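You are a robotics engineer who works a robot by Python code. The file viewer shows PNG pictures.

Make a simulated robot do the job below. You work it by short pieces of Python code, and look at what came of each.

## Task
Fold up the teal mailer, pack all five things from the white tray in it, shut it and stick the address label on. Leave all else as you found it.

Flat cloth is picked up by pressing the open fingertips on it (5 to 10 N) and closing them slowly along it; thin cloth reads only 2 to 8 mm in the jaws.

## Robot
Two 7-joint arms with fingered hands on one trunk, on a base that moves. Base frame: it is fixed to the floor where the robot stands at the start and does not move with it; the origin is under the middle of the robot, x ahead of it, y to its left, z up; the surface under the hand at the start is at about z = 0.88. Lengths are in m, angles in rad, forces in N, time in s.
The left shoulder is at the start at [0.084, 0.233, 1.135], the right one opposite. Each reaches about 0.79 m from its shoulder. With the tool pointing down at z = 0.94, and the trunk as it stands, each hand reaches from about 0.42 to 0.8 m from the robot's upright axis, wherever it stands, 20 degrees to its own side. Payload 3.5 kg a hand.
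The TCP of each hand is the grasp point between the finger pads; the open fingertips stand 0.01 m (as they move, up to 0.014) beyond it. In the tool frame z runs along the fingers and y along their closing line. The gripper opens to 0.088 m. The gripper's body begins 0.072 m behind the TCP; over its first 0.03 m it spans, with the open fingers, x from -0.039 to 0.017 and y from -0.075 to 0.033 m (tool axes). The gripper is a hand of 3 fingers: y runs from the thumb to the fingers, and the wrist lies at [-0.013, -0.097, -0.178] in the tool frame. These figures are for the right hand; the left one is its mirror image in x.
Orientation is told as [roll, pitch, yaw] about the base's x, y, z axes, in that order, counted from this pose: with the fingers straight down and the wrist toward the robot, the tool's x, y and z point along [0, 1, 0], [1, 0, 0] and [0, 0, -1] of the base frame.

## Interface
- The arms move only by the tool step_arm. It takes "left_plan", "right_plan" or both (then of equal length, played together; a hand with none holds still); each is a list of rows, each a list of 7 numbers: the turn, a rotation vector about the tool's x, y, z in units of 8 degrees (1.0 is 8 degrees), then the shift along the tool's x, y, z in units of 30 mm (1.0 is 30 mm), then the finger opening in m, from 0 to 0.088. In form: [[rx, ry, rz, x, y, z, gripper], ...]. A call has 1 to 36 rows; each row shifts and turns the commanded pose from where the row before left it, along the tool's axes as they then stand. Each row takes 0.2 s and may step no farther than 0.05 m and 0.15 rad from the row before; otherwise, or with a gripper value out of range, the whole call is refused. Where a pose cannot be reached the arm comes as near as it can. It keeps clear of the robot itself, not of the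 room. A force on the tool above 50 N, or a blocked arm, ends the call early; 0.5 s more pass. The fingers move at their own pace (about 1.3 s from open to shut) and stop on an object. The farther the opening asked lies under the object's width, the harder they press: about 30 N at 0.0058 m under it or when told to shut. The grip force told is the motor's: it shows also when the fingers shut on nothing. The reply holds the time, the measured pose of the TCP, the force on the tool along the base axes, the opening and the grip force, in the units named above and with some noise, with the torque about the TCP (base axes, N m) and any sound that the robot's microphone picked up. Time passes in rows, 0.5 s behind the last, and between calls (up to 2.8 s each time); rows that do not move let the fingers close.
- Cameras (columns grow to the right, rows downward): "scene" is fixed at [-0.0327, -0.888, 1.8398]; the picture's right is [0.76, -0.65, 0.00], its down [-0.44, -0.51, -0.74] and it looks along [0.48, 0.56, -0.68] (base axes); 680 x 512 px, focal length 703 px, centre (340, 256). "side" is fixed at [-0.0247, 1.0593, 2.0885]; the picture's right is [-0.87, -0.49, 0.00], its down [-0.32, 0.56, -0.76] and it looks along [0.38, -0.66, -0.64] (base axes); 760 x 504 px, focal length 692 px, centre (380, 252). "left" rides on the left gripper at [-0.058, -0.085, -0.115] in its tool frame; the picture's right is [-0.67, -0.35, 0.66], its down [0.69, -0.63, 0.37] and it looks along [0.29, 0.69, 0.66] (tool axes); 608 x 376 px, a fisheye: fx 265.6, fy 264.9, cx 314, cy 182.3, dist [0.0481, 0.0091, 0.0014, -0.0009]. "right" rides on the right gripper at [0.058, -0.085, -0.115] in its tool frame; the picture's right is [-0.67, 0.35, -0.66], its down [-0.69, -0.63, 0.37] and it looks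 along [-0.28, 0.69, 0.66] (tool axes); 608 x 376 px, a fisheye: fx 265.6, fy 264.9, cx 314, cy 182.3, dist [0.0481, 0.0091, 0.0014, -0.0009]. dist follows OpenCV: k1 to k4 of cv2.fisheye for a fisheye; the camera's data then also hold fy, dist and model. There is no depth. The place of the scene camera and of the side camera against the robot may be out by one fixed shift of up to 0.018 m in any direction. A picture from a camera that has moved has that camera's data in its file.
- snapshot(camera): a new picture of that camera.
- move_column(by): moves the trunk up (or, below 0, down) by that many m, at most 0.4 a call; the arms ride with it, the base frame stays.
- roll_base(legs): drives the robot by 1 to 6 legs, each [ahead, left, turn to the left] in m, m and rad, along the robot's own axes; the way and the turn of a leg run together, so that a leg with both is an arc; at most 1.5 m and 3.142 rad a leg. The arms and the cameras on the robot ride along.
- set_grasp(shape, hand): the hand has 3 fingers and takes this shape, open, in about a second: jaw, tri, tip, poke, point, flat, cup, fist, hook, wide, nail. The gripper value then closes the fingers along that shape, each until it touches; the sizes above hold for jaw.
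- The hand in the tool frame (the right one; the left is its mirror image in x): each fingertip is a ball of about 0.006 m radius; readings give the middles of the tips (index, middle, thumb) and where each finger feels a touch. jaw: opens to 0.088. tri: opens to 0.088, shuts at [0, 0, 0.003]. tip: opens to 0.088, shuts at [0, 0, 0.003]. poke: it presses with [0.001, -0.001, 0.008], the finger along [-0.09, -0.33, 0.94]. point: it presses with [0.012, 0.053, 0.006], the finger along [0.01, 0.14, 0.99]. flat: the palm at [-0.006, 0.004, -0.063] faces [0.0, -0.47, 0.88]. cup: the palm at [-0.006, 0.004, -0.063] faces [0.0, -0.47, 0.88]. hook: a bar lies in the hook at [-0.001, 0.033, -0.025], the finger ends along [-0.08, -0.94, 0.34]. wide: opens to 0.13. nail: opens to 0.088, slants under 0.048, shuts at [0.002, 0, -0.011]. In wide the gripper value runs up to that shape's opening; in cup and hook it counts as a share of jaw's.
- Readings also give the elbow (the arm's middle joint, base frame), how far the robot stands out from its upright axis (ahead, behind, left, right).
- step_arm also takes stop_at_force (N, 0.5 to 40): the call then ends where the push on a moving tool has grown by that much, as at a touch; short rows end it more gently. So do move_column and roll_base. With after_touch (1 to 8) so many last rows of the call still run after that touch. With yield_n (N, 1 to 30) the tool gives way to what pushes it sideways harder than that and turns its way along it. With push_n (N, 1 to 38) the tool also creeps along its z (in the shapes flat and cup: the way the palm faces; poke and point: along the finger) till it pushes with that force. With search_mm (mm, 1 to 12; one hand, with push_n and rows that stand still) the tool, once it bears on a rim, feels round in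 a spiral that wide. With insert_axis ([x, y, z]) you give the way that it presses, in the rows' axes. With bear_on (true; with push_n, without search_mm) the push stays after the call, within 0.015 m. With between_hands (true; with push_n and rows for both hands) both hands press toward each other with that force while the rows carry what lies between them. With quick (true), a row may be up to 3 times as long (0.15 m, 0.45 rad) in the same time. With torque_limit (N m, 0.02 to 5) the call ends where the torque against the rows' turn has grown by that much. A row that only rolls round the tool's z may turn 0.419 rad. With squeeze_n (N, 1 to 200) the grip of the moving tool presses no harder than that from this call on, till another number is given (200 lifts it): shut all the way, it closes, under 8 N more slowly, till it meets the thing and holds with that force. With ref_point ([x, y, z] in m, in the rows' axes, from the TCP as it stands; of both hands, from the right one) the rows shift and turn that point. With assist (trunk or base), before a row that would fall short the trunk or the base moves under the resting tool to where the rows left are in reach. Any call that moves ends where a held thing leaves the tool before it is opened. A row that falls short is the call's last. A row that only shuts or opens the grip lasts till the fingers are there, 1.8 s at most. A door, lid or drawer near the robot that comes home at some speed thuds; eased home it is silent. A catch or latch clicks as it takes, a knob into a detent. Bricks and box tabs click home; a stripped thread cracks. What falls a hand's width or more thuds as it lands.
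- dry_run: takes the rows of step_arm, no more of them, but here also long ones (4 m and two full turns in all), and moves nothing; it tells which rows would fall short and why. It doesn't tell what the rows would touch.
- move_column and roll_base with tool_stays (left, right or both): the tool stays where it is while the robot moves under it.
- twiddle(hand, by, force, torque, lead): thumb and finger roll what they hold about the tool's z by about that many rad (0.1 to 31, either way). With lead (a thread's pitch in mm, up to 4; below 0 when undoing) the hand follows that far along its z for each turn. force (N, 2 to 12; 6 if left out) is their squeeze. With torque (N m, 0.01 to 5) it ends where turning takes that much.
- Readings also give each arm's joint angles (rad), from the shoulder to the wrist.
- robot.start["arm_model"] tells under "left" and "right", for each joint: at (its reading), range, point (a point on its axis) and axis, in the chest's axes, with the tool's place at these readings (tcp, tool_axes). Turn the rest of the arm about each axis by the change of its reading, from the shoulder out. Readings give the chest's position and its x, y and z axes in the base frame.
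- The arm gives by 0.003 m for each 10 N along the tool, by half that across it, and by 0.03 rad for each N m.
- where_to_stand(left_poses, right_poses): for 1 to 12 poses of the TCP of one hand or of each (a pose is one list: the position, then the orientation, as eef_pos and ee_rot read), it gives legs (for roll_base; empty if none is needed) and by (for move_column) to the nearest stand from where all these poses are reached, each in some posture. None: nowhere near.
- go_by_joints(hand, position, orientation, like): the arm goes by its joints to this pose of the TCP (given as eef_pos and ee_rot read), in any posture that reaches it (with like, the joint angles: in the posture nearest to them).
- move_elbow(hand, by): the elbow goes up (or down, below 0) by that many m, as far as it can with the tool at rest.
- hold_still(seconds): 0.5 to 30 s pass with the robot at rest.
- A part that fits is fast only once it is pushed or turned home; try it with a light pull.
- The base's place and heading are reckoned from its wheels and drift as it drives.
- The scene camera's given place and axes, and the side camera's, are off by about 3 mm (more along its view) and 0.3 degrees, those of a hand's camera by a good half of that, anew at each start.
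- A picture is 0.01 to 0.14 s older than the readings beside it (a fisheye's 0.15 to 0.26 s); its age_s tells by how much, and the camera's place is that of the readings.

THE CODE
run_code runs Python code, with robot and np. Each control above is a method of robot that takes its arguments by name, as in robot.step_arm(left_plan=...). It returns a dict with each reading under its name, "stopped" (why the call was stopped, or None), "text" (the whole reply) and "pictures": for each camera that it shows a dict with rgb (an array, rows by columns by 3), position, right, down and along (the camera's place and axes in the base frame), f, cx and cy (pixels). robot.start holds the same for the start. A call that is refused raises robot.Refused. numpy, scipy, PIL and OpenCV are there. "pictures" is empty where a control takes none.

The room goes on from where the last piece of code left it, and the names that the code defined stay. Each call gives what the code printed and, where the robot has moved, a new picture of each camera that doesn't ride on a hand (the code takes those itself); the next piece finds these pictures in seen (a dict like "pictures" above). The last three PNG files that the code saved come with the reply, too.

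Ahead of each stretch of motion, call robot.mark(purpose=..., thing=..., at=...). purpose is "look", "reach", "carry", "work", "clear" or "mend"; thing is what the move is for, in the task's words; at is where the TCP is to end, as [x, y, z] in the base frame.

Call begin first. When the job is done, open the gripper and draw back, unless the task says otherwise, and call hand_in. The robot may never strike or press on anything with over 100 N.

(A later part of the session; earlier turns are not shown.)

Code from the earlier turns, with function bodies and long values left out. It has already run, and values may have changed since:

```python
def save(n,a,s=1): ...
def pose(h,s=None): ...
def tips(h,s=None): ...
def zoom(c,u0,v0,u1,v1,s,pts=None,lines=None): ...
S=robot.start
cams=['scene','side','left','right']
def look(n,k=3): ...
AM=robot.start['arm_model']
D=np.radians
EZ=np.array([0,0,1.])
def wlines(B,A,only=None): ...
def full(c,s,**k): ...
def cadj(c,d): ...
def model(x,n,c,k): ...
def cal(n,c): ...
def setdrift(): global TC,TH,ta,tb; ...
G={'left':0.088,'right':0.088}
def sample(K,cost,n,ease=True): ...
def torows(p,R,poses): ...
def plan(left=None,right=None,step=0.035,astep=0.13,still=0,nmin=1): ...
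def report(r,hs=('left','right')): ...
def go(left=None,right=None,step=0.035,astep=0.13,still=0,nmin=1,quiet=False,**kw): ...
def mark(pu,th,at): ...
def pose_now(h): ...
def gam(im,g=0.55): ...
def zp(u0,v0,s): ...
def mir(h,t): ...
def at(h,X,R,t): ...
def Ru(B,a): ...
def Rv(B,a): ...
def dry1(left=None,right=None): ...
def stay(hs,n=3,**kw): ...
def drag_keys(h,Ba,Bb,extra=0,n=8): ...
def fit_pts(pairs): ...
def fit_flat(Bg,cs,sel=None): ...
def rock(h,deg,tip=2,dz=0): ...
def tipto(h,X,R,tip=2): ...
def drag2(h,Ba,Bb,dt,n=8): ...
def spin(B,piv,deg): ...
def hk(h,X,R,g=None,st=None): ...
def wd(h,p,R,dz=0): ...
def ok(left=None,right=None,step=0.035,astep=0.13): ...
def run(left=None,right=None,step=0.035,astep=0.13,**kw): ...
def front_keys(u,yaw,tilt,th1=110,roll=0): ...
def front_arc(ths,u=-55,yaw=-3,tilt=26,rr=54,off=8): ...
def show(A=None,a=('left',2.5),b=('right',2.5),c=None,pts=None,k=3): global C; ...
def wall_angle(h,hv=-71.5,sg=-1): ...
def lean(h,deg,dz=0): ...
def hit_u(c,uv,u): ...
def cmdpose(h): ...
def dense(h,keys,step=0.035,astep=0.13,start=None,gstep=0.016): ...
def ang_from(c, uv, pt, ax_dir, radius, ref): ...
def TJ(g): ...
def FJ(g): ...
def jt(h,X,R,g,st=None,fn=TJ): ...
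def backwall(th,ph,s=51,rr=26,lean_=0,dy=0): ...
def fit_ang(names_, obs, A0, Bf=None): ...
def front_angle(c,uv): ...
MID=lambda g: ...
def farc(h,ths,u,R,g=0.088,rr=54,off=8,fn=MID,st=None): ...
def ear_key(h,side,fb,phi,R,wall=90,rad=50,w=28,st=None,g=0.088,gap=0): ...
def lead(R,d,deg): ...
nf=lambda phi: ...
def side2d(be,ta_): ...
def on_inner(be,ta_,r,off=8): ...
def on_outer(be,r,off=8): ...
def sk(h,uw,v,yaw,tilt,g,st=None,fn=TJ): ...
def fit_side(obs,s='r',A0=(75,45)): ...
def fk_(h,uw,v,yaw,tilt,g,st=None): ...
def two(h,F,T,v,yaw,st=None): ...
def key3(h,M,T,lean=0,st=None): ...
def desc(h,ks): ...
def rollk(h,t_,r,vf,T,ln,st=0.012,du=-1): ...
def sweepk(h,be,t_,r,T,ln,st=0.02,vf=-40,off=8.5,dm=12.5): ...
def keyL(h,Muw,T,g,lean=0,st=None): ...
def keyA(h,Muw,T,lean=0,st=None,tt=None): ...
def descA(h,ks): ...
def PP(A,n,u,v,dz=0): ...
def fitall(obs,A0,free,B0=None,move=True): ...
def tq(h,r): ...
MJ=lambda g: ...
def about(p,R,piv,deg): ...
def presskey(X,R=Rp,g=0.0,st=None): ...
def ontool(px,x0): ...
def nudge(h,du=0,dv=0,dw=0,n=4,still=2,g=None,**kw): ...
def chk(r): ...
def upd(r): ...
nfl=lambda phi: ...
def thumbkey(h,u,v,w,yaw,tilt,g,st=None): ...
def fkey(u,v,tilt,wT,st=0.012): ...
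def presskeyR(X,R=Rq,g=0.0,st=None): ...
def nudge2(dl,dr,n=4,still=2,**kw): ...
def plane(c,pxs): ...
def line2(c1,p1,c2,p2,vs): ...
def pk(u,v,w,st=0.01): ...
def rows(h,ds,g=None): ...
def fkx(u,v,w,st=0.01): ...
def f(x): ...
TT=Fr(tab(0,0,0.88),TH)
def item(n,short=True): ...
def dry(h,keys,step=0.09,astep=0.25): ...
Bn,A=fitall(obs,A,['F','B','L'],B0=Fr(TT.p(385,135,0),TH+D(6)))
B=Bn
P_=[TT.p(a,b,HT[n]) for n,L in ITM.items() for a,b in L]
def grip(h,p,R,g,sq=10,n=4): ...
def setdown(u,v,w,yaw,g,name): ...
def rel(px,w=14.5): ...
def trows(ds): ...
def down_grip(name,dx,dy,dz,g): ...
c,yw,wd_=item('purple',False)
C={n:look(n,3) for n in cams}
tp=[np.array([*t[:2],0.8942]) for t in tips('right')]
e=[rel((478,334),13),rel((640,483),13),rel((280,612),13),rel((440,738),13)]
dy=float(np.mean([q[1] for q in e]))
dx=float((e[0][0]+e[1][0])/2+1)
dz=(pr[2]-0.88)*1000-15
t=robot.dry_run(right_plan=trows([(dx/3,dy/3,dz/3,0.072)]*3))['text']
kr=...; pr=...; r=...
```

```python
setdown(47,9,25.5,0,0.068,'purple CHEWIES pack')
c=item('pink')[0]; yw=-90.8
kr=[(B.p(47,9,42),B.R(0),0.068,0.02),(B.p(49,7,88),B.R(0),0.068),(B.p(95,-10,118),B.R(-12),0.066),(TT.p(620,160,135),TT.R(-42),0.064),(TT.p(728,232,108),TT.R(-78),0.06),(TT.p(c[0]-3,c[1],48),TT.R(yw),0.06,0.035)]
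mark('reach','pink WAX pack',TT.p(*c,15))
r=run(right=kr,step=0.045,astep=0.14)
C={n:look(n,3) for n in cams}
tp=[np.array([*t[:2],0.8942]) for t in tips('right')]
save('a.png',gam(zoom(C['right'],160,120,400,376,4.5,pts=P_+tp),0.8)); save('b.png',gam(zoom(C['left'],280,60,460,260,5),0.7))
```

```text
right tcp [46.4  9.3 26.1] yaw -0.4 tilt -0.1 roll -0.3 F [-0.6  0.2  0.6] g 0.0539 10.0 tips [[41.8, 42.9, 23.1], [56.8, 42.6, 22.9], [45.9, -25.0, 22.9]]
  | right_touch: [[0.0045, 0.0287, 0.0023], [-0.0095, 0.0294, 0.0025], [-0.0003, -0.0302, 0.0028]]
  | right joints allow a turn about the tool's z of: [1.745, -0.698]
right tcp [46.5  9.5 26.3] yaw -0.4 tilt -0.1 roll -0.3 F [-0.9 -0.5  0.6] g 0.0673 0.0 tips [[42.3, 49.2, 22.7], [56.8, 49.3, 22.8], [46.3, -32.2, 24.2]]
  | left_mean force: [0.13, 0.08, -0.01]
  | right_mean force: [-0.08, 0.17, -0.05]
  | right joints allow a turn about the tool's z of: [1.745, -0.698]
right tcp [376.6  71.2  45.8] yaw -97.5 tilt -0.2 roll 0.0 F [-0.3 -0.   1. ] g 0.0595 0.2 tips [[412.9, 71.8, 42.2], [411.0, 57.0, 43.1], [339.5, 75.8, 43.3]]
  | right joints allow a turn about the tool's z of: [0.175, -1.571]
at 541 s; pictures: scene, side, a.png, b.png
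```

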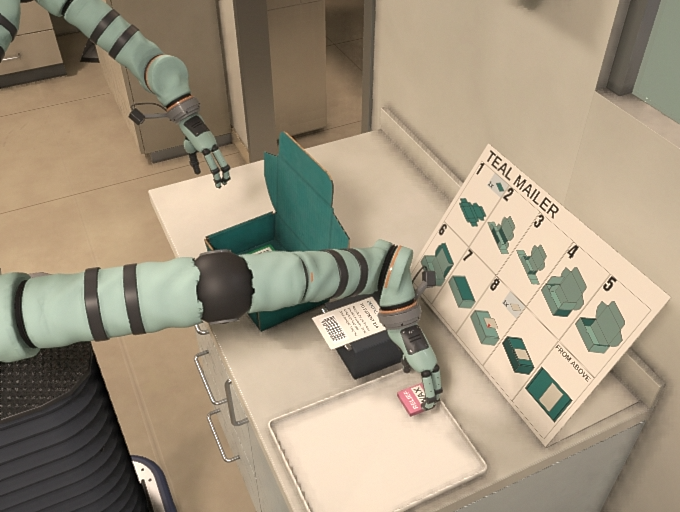

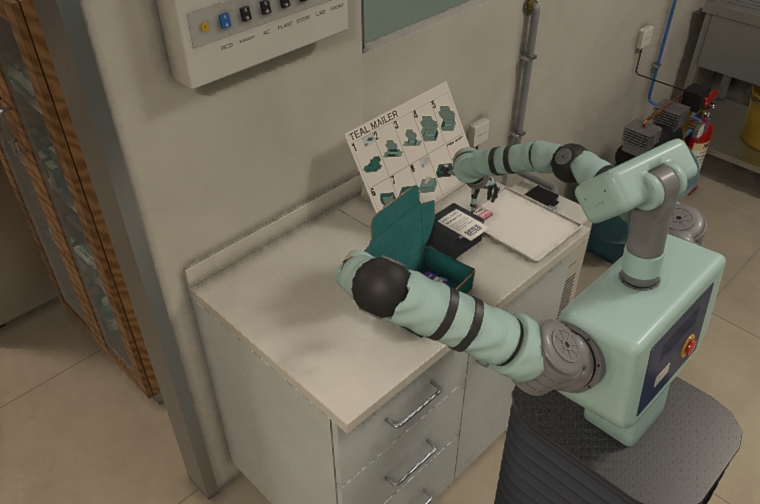

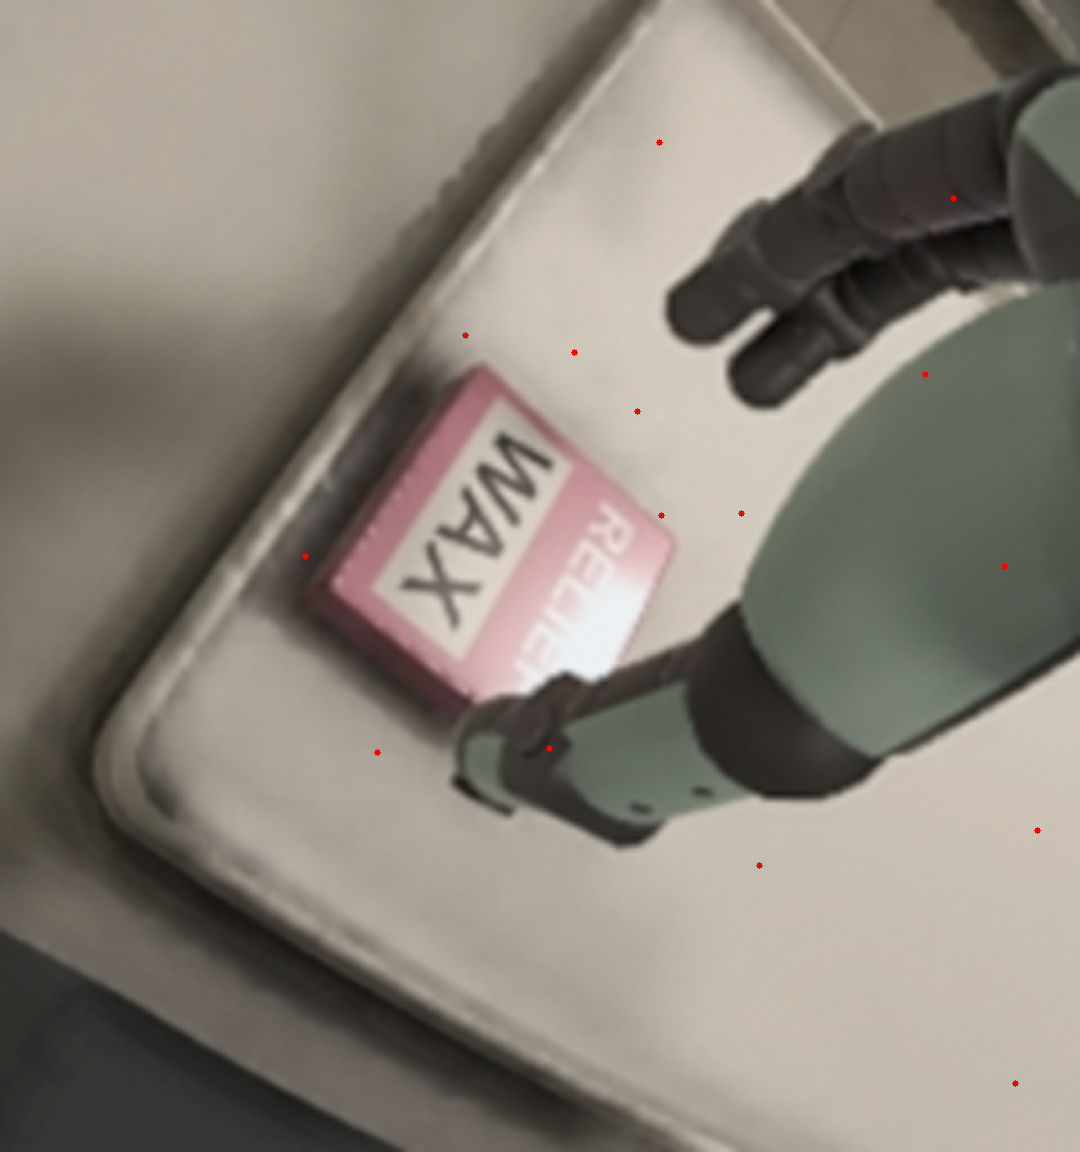

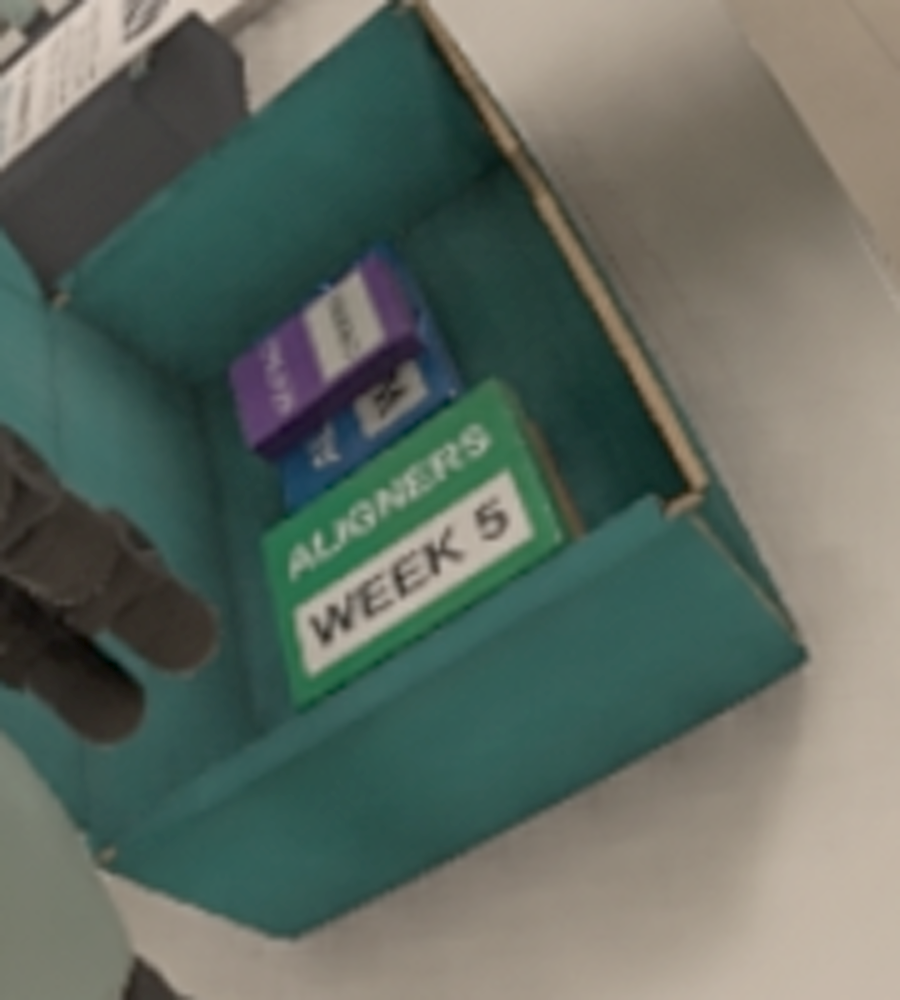

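```python
cr=C['right']; pr,Rr_=pose('right')
e=[rel((484,364),13),rel((678,545),13),rel((328,585),13),rel((475,697),13)]; print(e)
dy=float(np.mean([q[1] for q in e])); dx=float((e[0][0]+e[1][0])/2+1); dz=(pr[2]-0.88)*1000-14.5; print(dx,dy,dz)
r=down_grip('pink WAX pack',dx,dy,dz,0.06)
if r is not None and 0.037<r['right_grip_width']<0.05:
    pr,Rr_=pose('right'); tgt=(-37,4)
    kr=[(pr+0.004*EZ,Rr_,0.0,0.004),(pr+0.04*EZ,Rr_,0.0,0.02),(TT.p(735,225,100),TT.R(-76),0.0),(TT.p(620,150,130),TT.R(-38),0.0),(B.p(tgt[0]+70,tgt[1]-12,120),B.R(-10),0.0),(B.p(*tgt,95),B.R(0),0.0,0.035),(B.p(*tgt,60),B.R(0),0.0,0.025)]
    mark('carry','pink WAX pack',B.p(*tgt,38))
    r=run(right=kr,step=0.042,astep=0.14)
show(None,a=('right',2.0),b=('left',280,60,460,260,5),c=None)
```

```text
[array([16.4, 22.8]), array([-28.3,  21.9]), array([ 17.3, -22.2]), array([ -9.3, -21.7])]
-4.950000000000001 0.20000000000000107 31.299999999999955
right tcp [373.5  65.7  14.6] yaw -97.5 tilt -0.2 roll 0.0 F [ 0.1 -0.1  0.4] g 0.0595 0.2 tips [[409.9, 66.3, 11.0], [407.9, 51.5, 11.9], [336.5, 70.3, 12.1]]
  | right joints allow a turn about the tool's z of: [0.175, -1.396]
right tcp [373.4  65.7  14.8] yaw -97.5 tilt -0.2 roll 0.0 F [ 0.5 -0.6 -0.5] g 0.041 10.0 tips [[398.7, 67.2, 11.3], [398.1, 53.7, 10.9], [345.1, 69.9, 12.8]]
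  | left_mean force: [0.04, 0.03, 0.11]
  | right_mean force: [0.13, 0.16, 0.35]
  | right_touch: [[0.0053, 0.02, 0.0031], [-0.0089, 0.0213, 0.0028], [0.0006, -0.023, 0.002]]
  | right joints allow a turn about the tool's z of: [0.175, -1.396]
right tcp [-36.4   5.7  58.1] yaw -0.4 tilt -0.2 roll 0.1 F [-0.  -0.3  0.3] g 0.0403 10.6 tips [[-41.6, 29.8, 54.8], [-27.5, 31.0, 55.3], [-36.5, -23.8, 55.9]]
  | right_touch: [[0.005, 0.0214, 0.003], [-0.0095, 0.0211, 0.0039], [-0.0002, -0.0248, 0.0024]]
  | right joints allow a turn about the tool's z of: [1.047, -0.698]
at 549 s; pictures: scene, side, a.png, b.png
```

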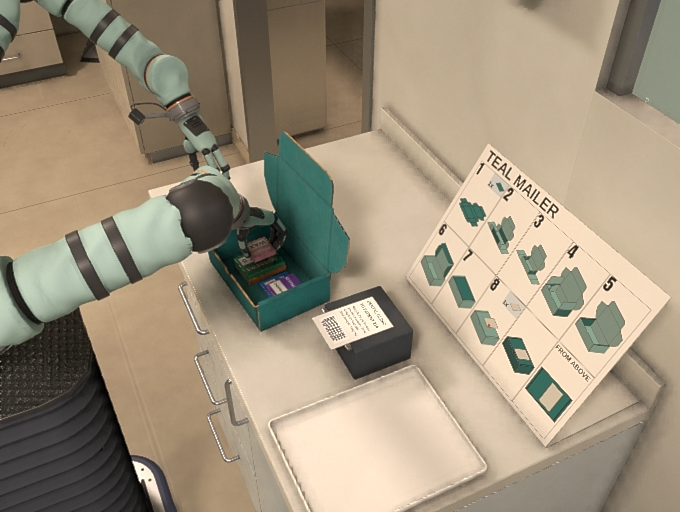

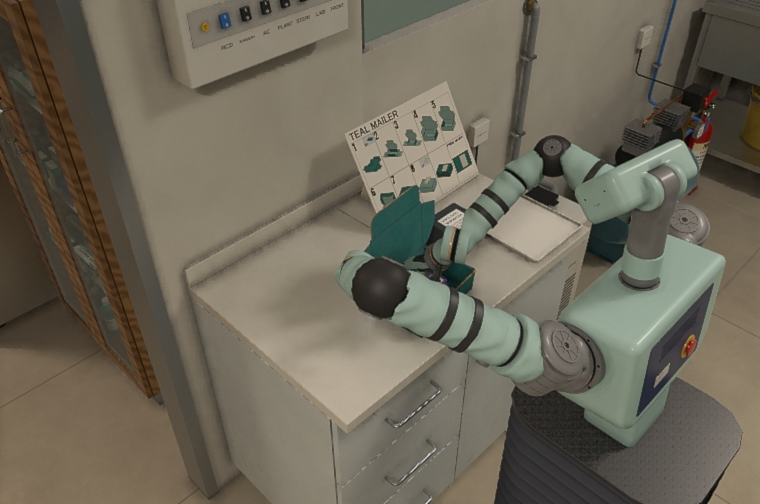

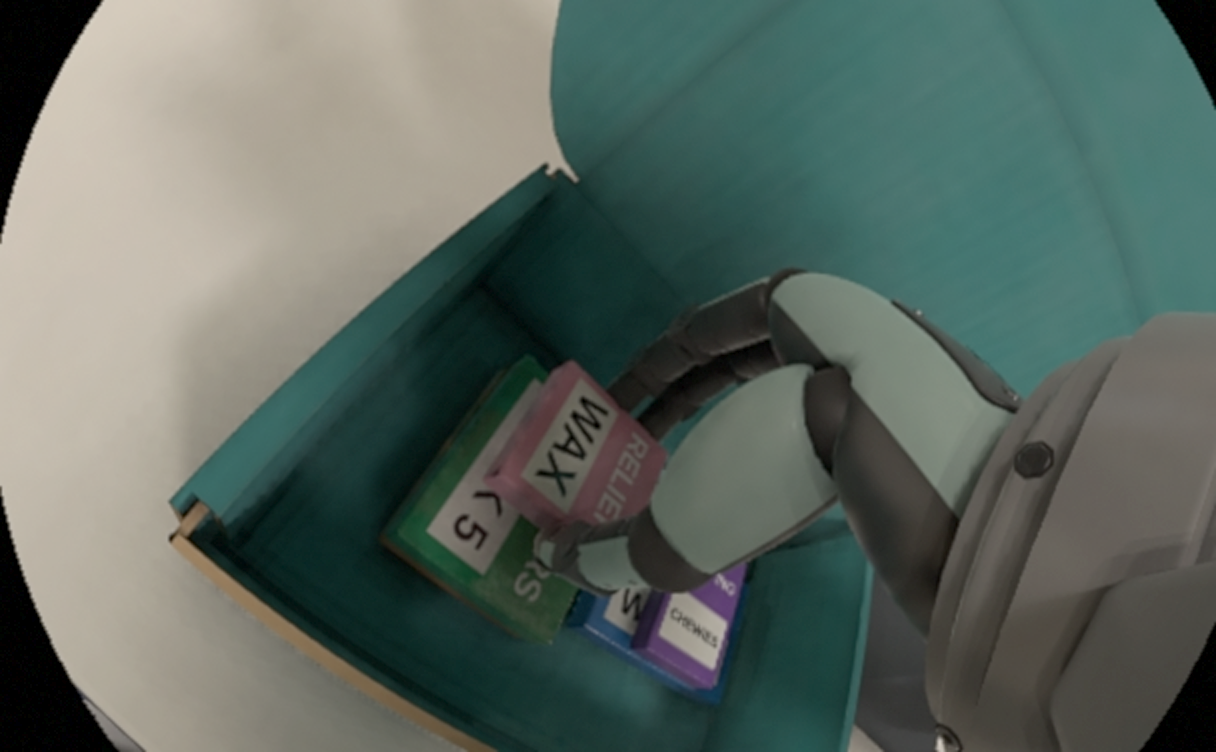

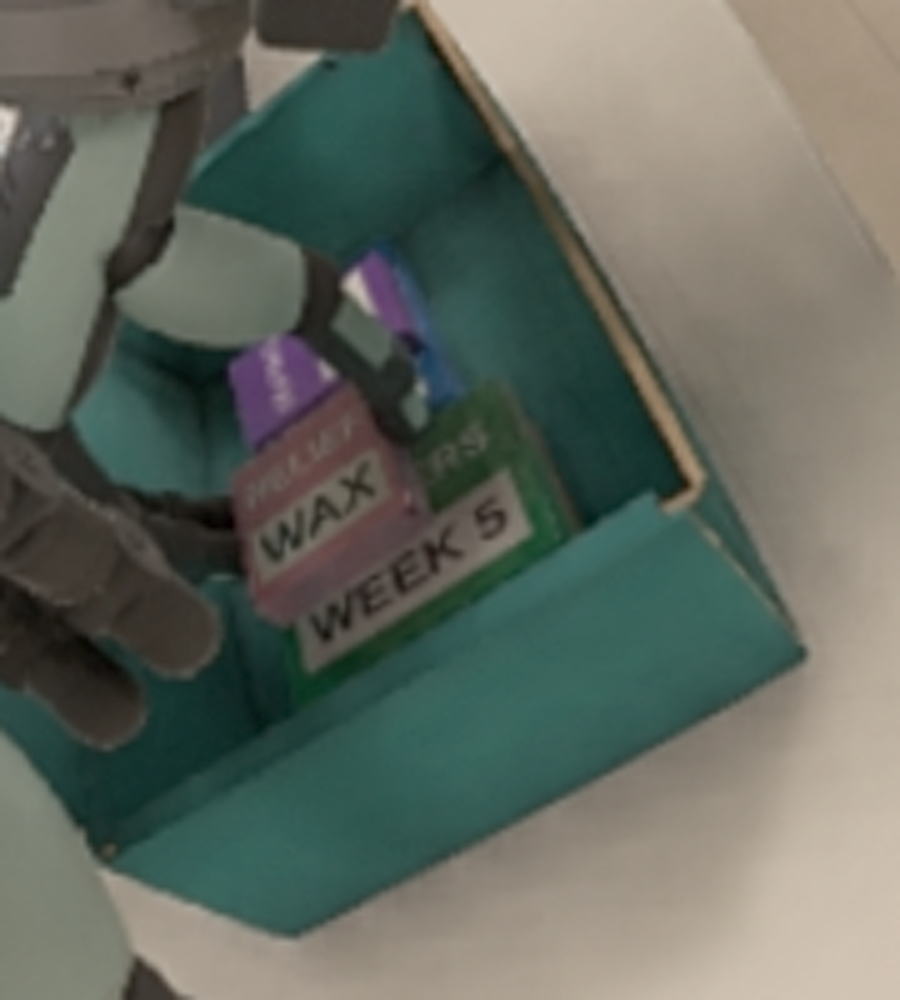

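```python
setdown(-37,4,37,0,0.056,'pink WAX pack')
def lidpts(A):
    H=PP(A,'B',0,137.5); K=PP(A,'L',0,276.5); return H,K
H_,K_=lidpts(A); print(H_,K_,PP(A,'T',0,335))
def tuckkey(psi,tilt,g=0.0,r=46,K=None,u=0,st=0.012,roll=0):
    K=K_ if K is None else K
    return (B.p(u,K[1]-r*np.sin(D(psi)),K[2]+r*np.cos(D(psi))),B.R(0,tilt,roll),g,st)
kr=[(B.p(-37,4,54),B.R(0),0.056,0.02),(B.p(-35,2,100),B.R(0,3),0.052),(B.p(-18,15,205),B.R(0,14),0.044),(B.p(0,48,282),B.R(0,20),0.036),(B.p(0,86,287),B.R(0,20),0.034,0.03)]
ka=[tuckkey(-7.5,20,0.034)]+[tuckkey(p_,t_) for p_,t_ in [(5,27),(25,40),(50,56),(75,72),(98,86)]]
print(dry('right',kr),'|',dry('right',kr+ka,0.06,0.2),[round(wd('right',*k[:2]),3) for k in kr+ka])
```

```text
right tcp [-35.4   5.4  37.5] yaw 0.1 tilt 0.2 roll -0.3 F [ 0.6 -0.2  1.8] g 0.0403 9.4 tips [[-40.9, 29.5, 34.3], [-26.8, 30.9, 34.9], [-35.3, -24.1, 35.1]]
  | right_touch: [[0.0039, 0.0211, 0.0036], [-0.0089, 0.0217, 0.0028], [0.0006, -0.0253, 0.0025]]
  | right joints allow a turn about the tool's z of: [0.873, -0.698]
right tcp [-35.3   5.2  37.1] yaw 0.2 tilt 0.2 roll -0.3 F [-0.   0.2  0.6] g 0.0537 0.1 tips [[-40.9, 38.1, 33.9], [-25.6, 40.0, 34.4], [-34.6, -29.9, 33.9]]
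  | left_mean force: [0.13, -0.17, -0.25]
  | right_mean force: [0.28, 0.26, 0.65]
  | right joints allow a turn about the tool's z of: [0.873, -0.698]
[ 0.     69.5456 68.9711] [  0.      87.6817 206.7828] [  0.      95.3145 264.7827]
every row is in reach | every row is in reach [np.float64(0.448), np.float64(0.43), np.float64(0.404), np.float64(0.422), np.float64(0.457), np.float64(0.458), np.float64(0.433), np.float64(0.397), np.float64(0.377), np.float64(0.392), np.float64(0.431)]
at 551 s; pictures: scene, side
```

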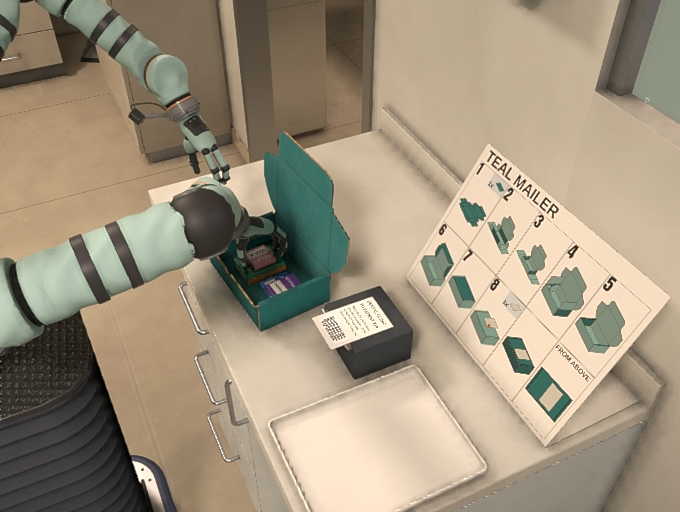

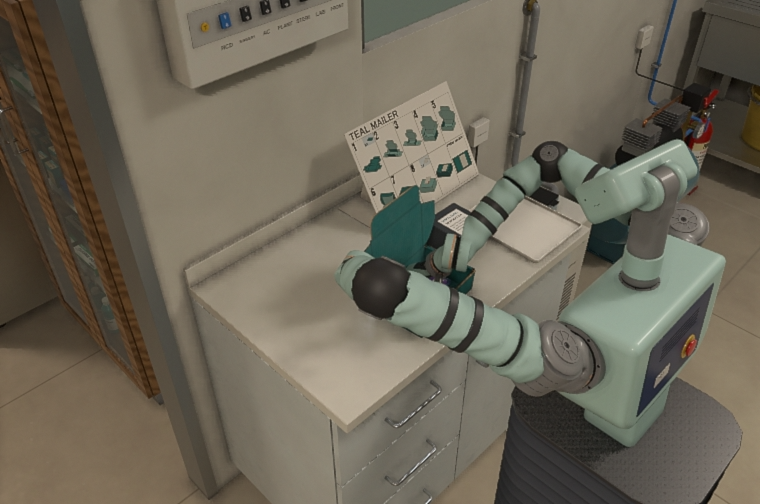

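```python
mark('reach','teal mailer: tuck of the lid',kr[-1][0])
r=run(right=kr,step=0.045,still=1)
C={n:look(n,4) for n in cams}; L=wlines(B,A)
save('a.png',gam(full(C['right'],2,lines=L),0.7)); save('b.png',gam(full(C['left'],2,lines=L),0.7)); save('c.png',gam(zoom(C['scene'],190,70,370,330,5,lines=L),0.7))
```

```text
right tcp [ -1.8  85.3 288.8] yaw 0.2 tilt 20.0 roll 0.0 F [-0.   0.3 -0.5] g 0.0344 0.0 tips [[-6.9, 107.9, 293.4], [7.3, 109.0, 293.6], [-1.6, 64.1, 277.4]]
  | right joints allow a turn about the tool's z of: [1.396, -2.094]
at 554 s; pictures: scene, side, a.png, b.png, c.png
```

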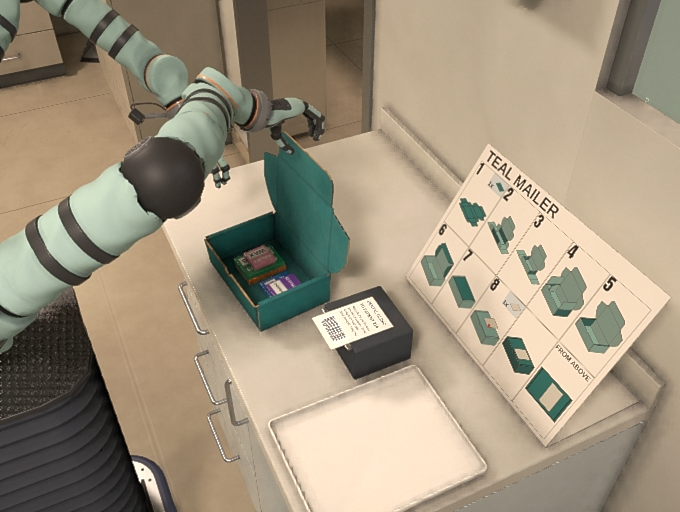

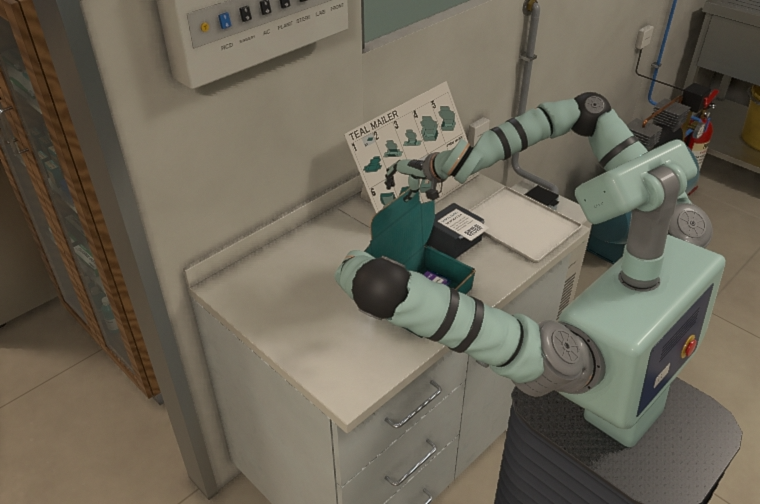

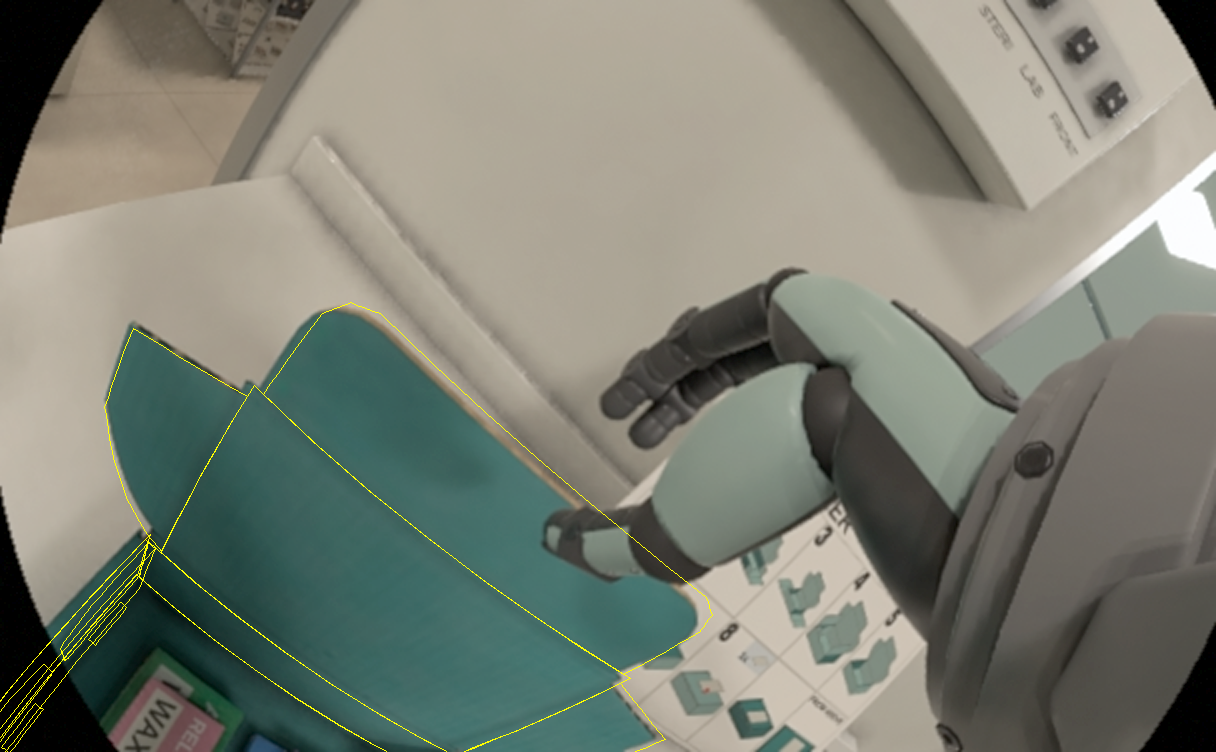

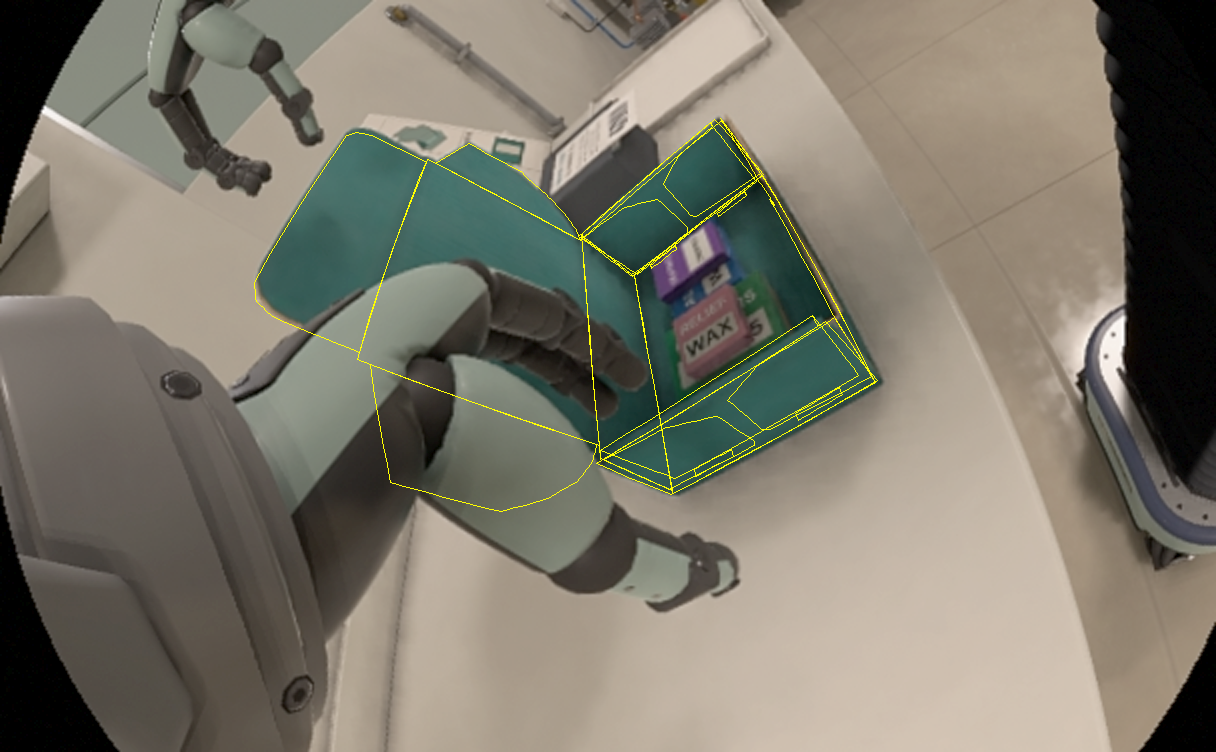

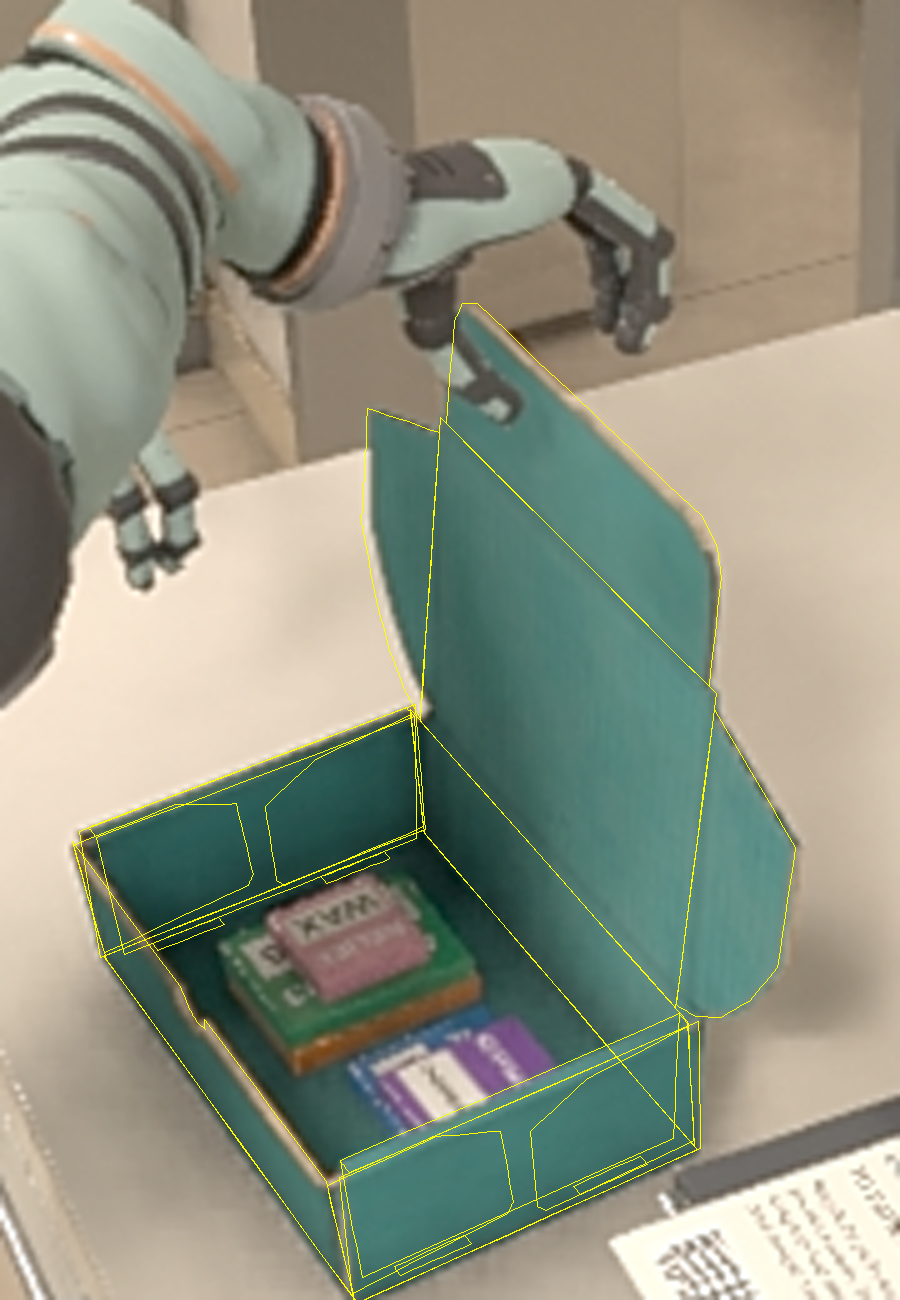

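```python
k=tuckkey(-6,14,0.026,r=44,st=0.016)
mark('reach','teal mailer: tuck of the lid',k[0])
r=go(right=[k]); G['right']=0.0
r=stay(['right'],4,squeeze_n=8)
C={n:look(n,3) for n in cams}; L=wlines(B,A)
save('a.png',gam(full(C['right'],2,lines=L),0.7)); save('b.png',gam(zoom(C['left'],70,20,400,230,4,lines=L),0.7))
```

```text
right tcp [ -0.1  92.1 250.7] yaw -0.2 tilt 14.2 roll 0.2 F [-0.8  1.   0.1] g 0.0257 0.0 tips [[-4.8, 111.2, 252.5], [8.6, 110.9, 252.0], [-0.3, 73.1, 243.7]]
  | right joints allow a turn about the tool's z of: [1.396, -1.92]
right tcp [ -0.2  91.9 250.5] yaw -0.4 tilt 14.0 roll 0.2 F [ 1.  -1.   0.4] g 0.0011 8.3 tips [[-5.3, 94.5, 248.1], [8.5, 95.2, 249.9], [-0.4, 83.1, 246.5]]
  | left_mean force: [-0.04, 0.09, 0.11]
  | right_mean force: [0.05, 0.08, 0.12]
  | right_touch: [[0.0058, 0.0021, -0.0119], [-0.0092, -0.0016, 0.0007], [0.0, -0.0056, 0.0036]]
  | right joints allow a turn about the tool's z of: [1.396, -1.92]
at 558 s; pictures: scene, side, a.png, b.png
```

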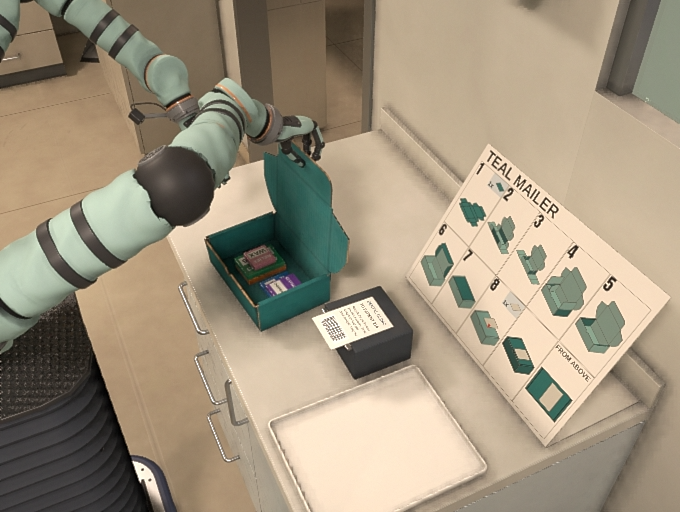

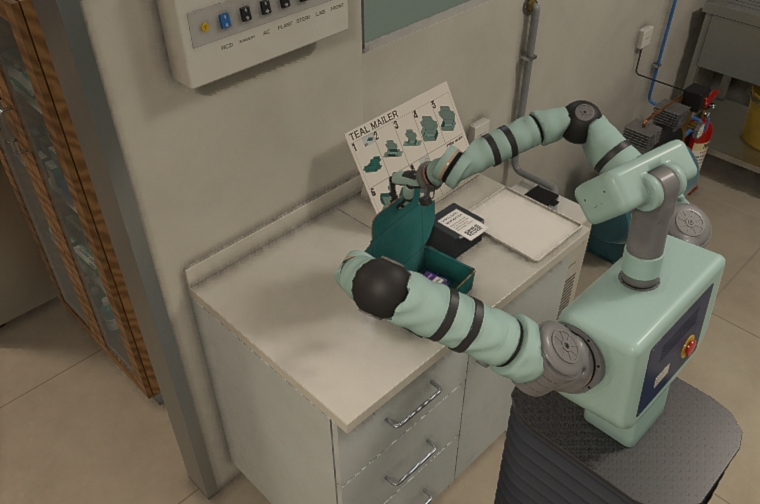

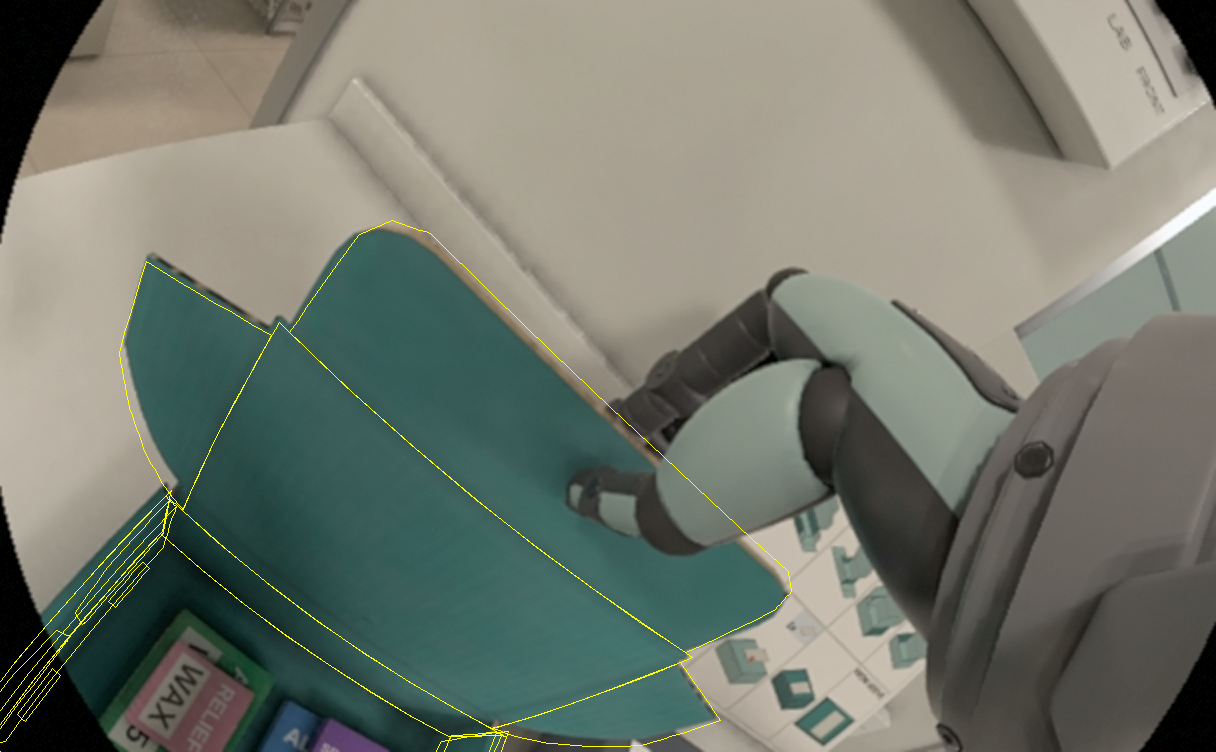

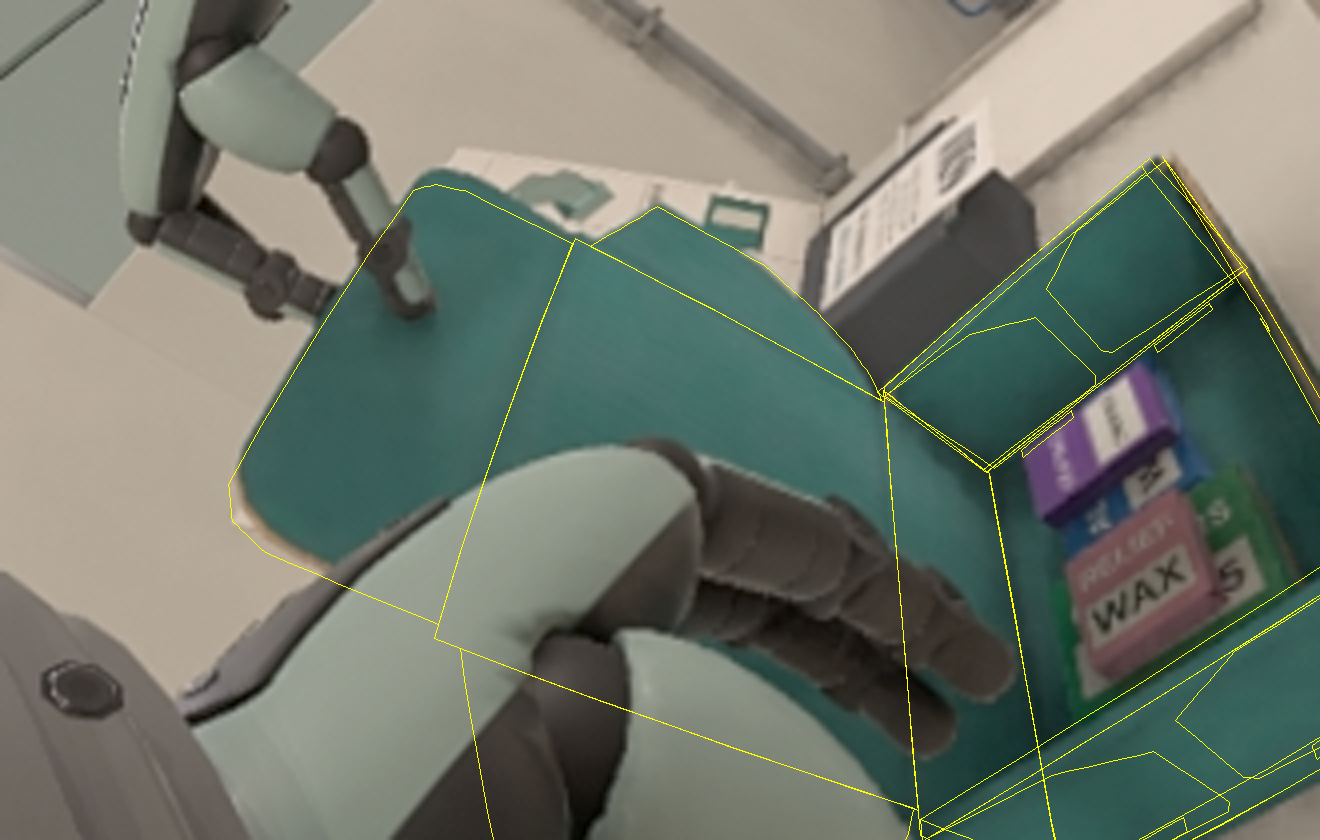

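```python
PIN=np.array([0,-0.0035,0.002])
def tuckkey(psi,tilt,g=0.0,r=41,K=None,u=0,st=0.012):
    K=K_ if K is None else K; R=B.R(0,tilt)
    return (B.p(u,K[1]-r*np.sin(D(psi)),K[2]+r*np.cos(D(psi)))-R@PIN,R,g,st)
ka=[tuckkey(p_,t_) for p_,t_ in [(10,27),(25,40),(40,51),(55,61)]]
mark('work','teal mailer: fold the tuck',ka[-1][0])
r=run(right=ka,astep=0.11,still=2); print(tq('right',r))
A['T']=62
C={n:look(n,3) for n in cams}; L=wlines(B,A)
save('a.png',gam(zoom(C['scene'],190,70,370,330,4,lines=L),0.7)); save('b.png',gam(zoom(C['left'],70,20,400,230,4,lines=L),0.7))
```

```text
right tcp [  1.2  52.3 236.6] yaw -0.1 tilt 61.2 roll 0.3 F [ 1.  -0.7  5.6] g 0.0007 7.8 tips [[-5.5, 58.2, 238.2], [11.9, 56.4, 238.6], [-0.5, 50.5, 229.2]]
  | left_mean force: [0.1, 0.41, 0.07]
  | right_mean force: [-1.45, 0.35, 7.16]
  | right_touch: [[0.0065, 0.0042, -0.0132], [-0.0109, 0.0005, 0.0027], [0.0, -0.0032, 0.0025]]
  | right joints allow a turn about the tool's z of: [1.571, -3.84]
(array([-0.1, -1.5,  7.2]), array([-0.02,  0.03,  0.01]))
at 560 s; pictures: scene, side, a.png, b.png
```

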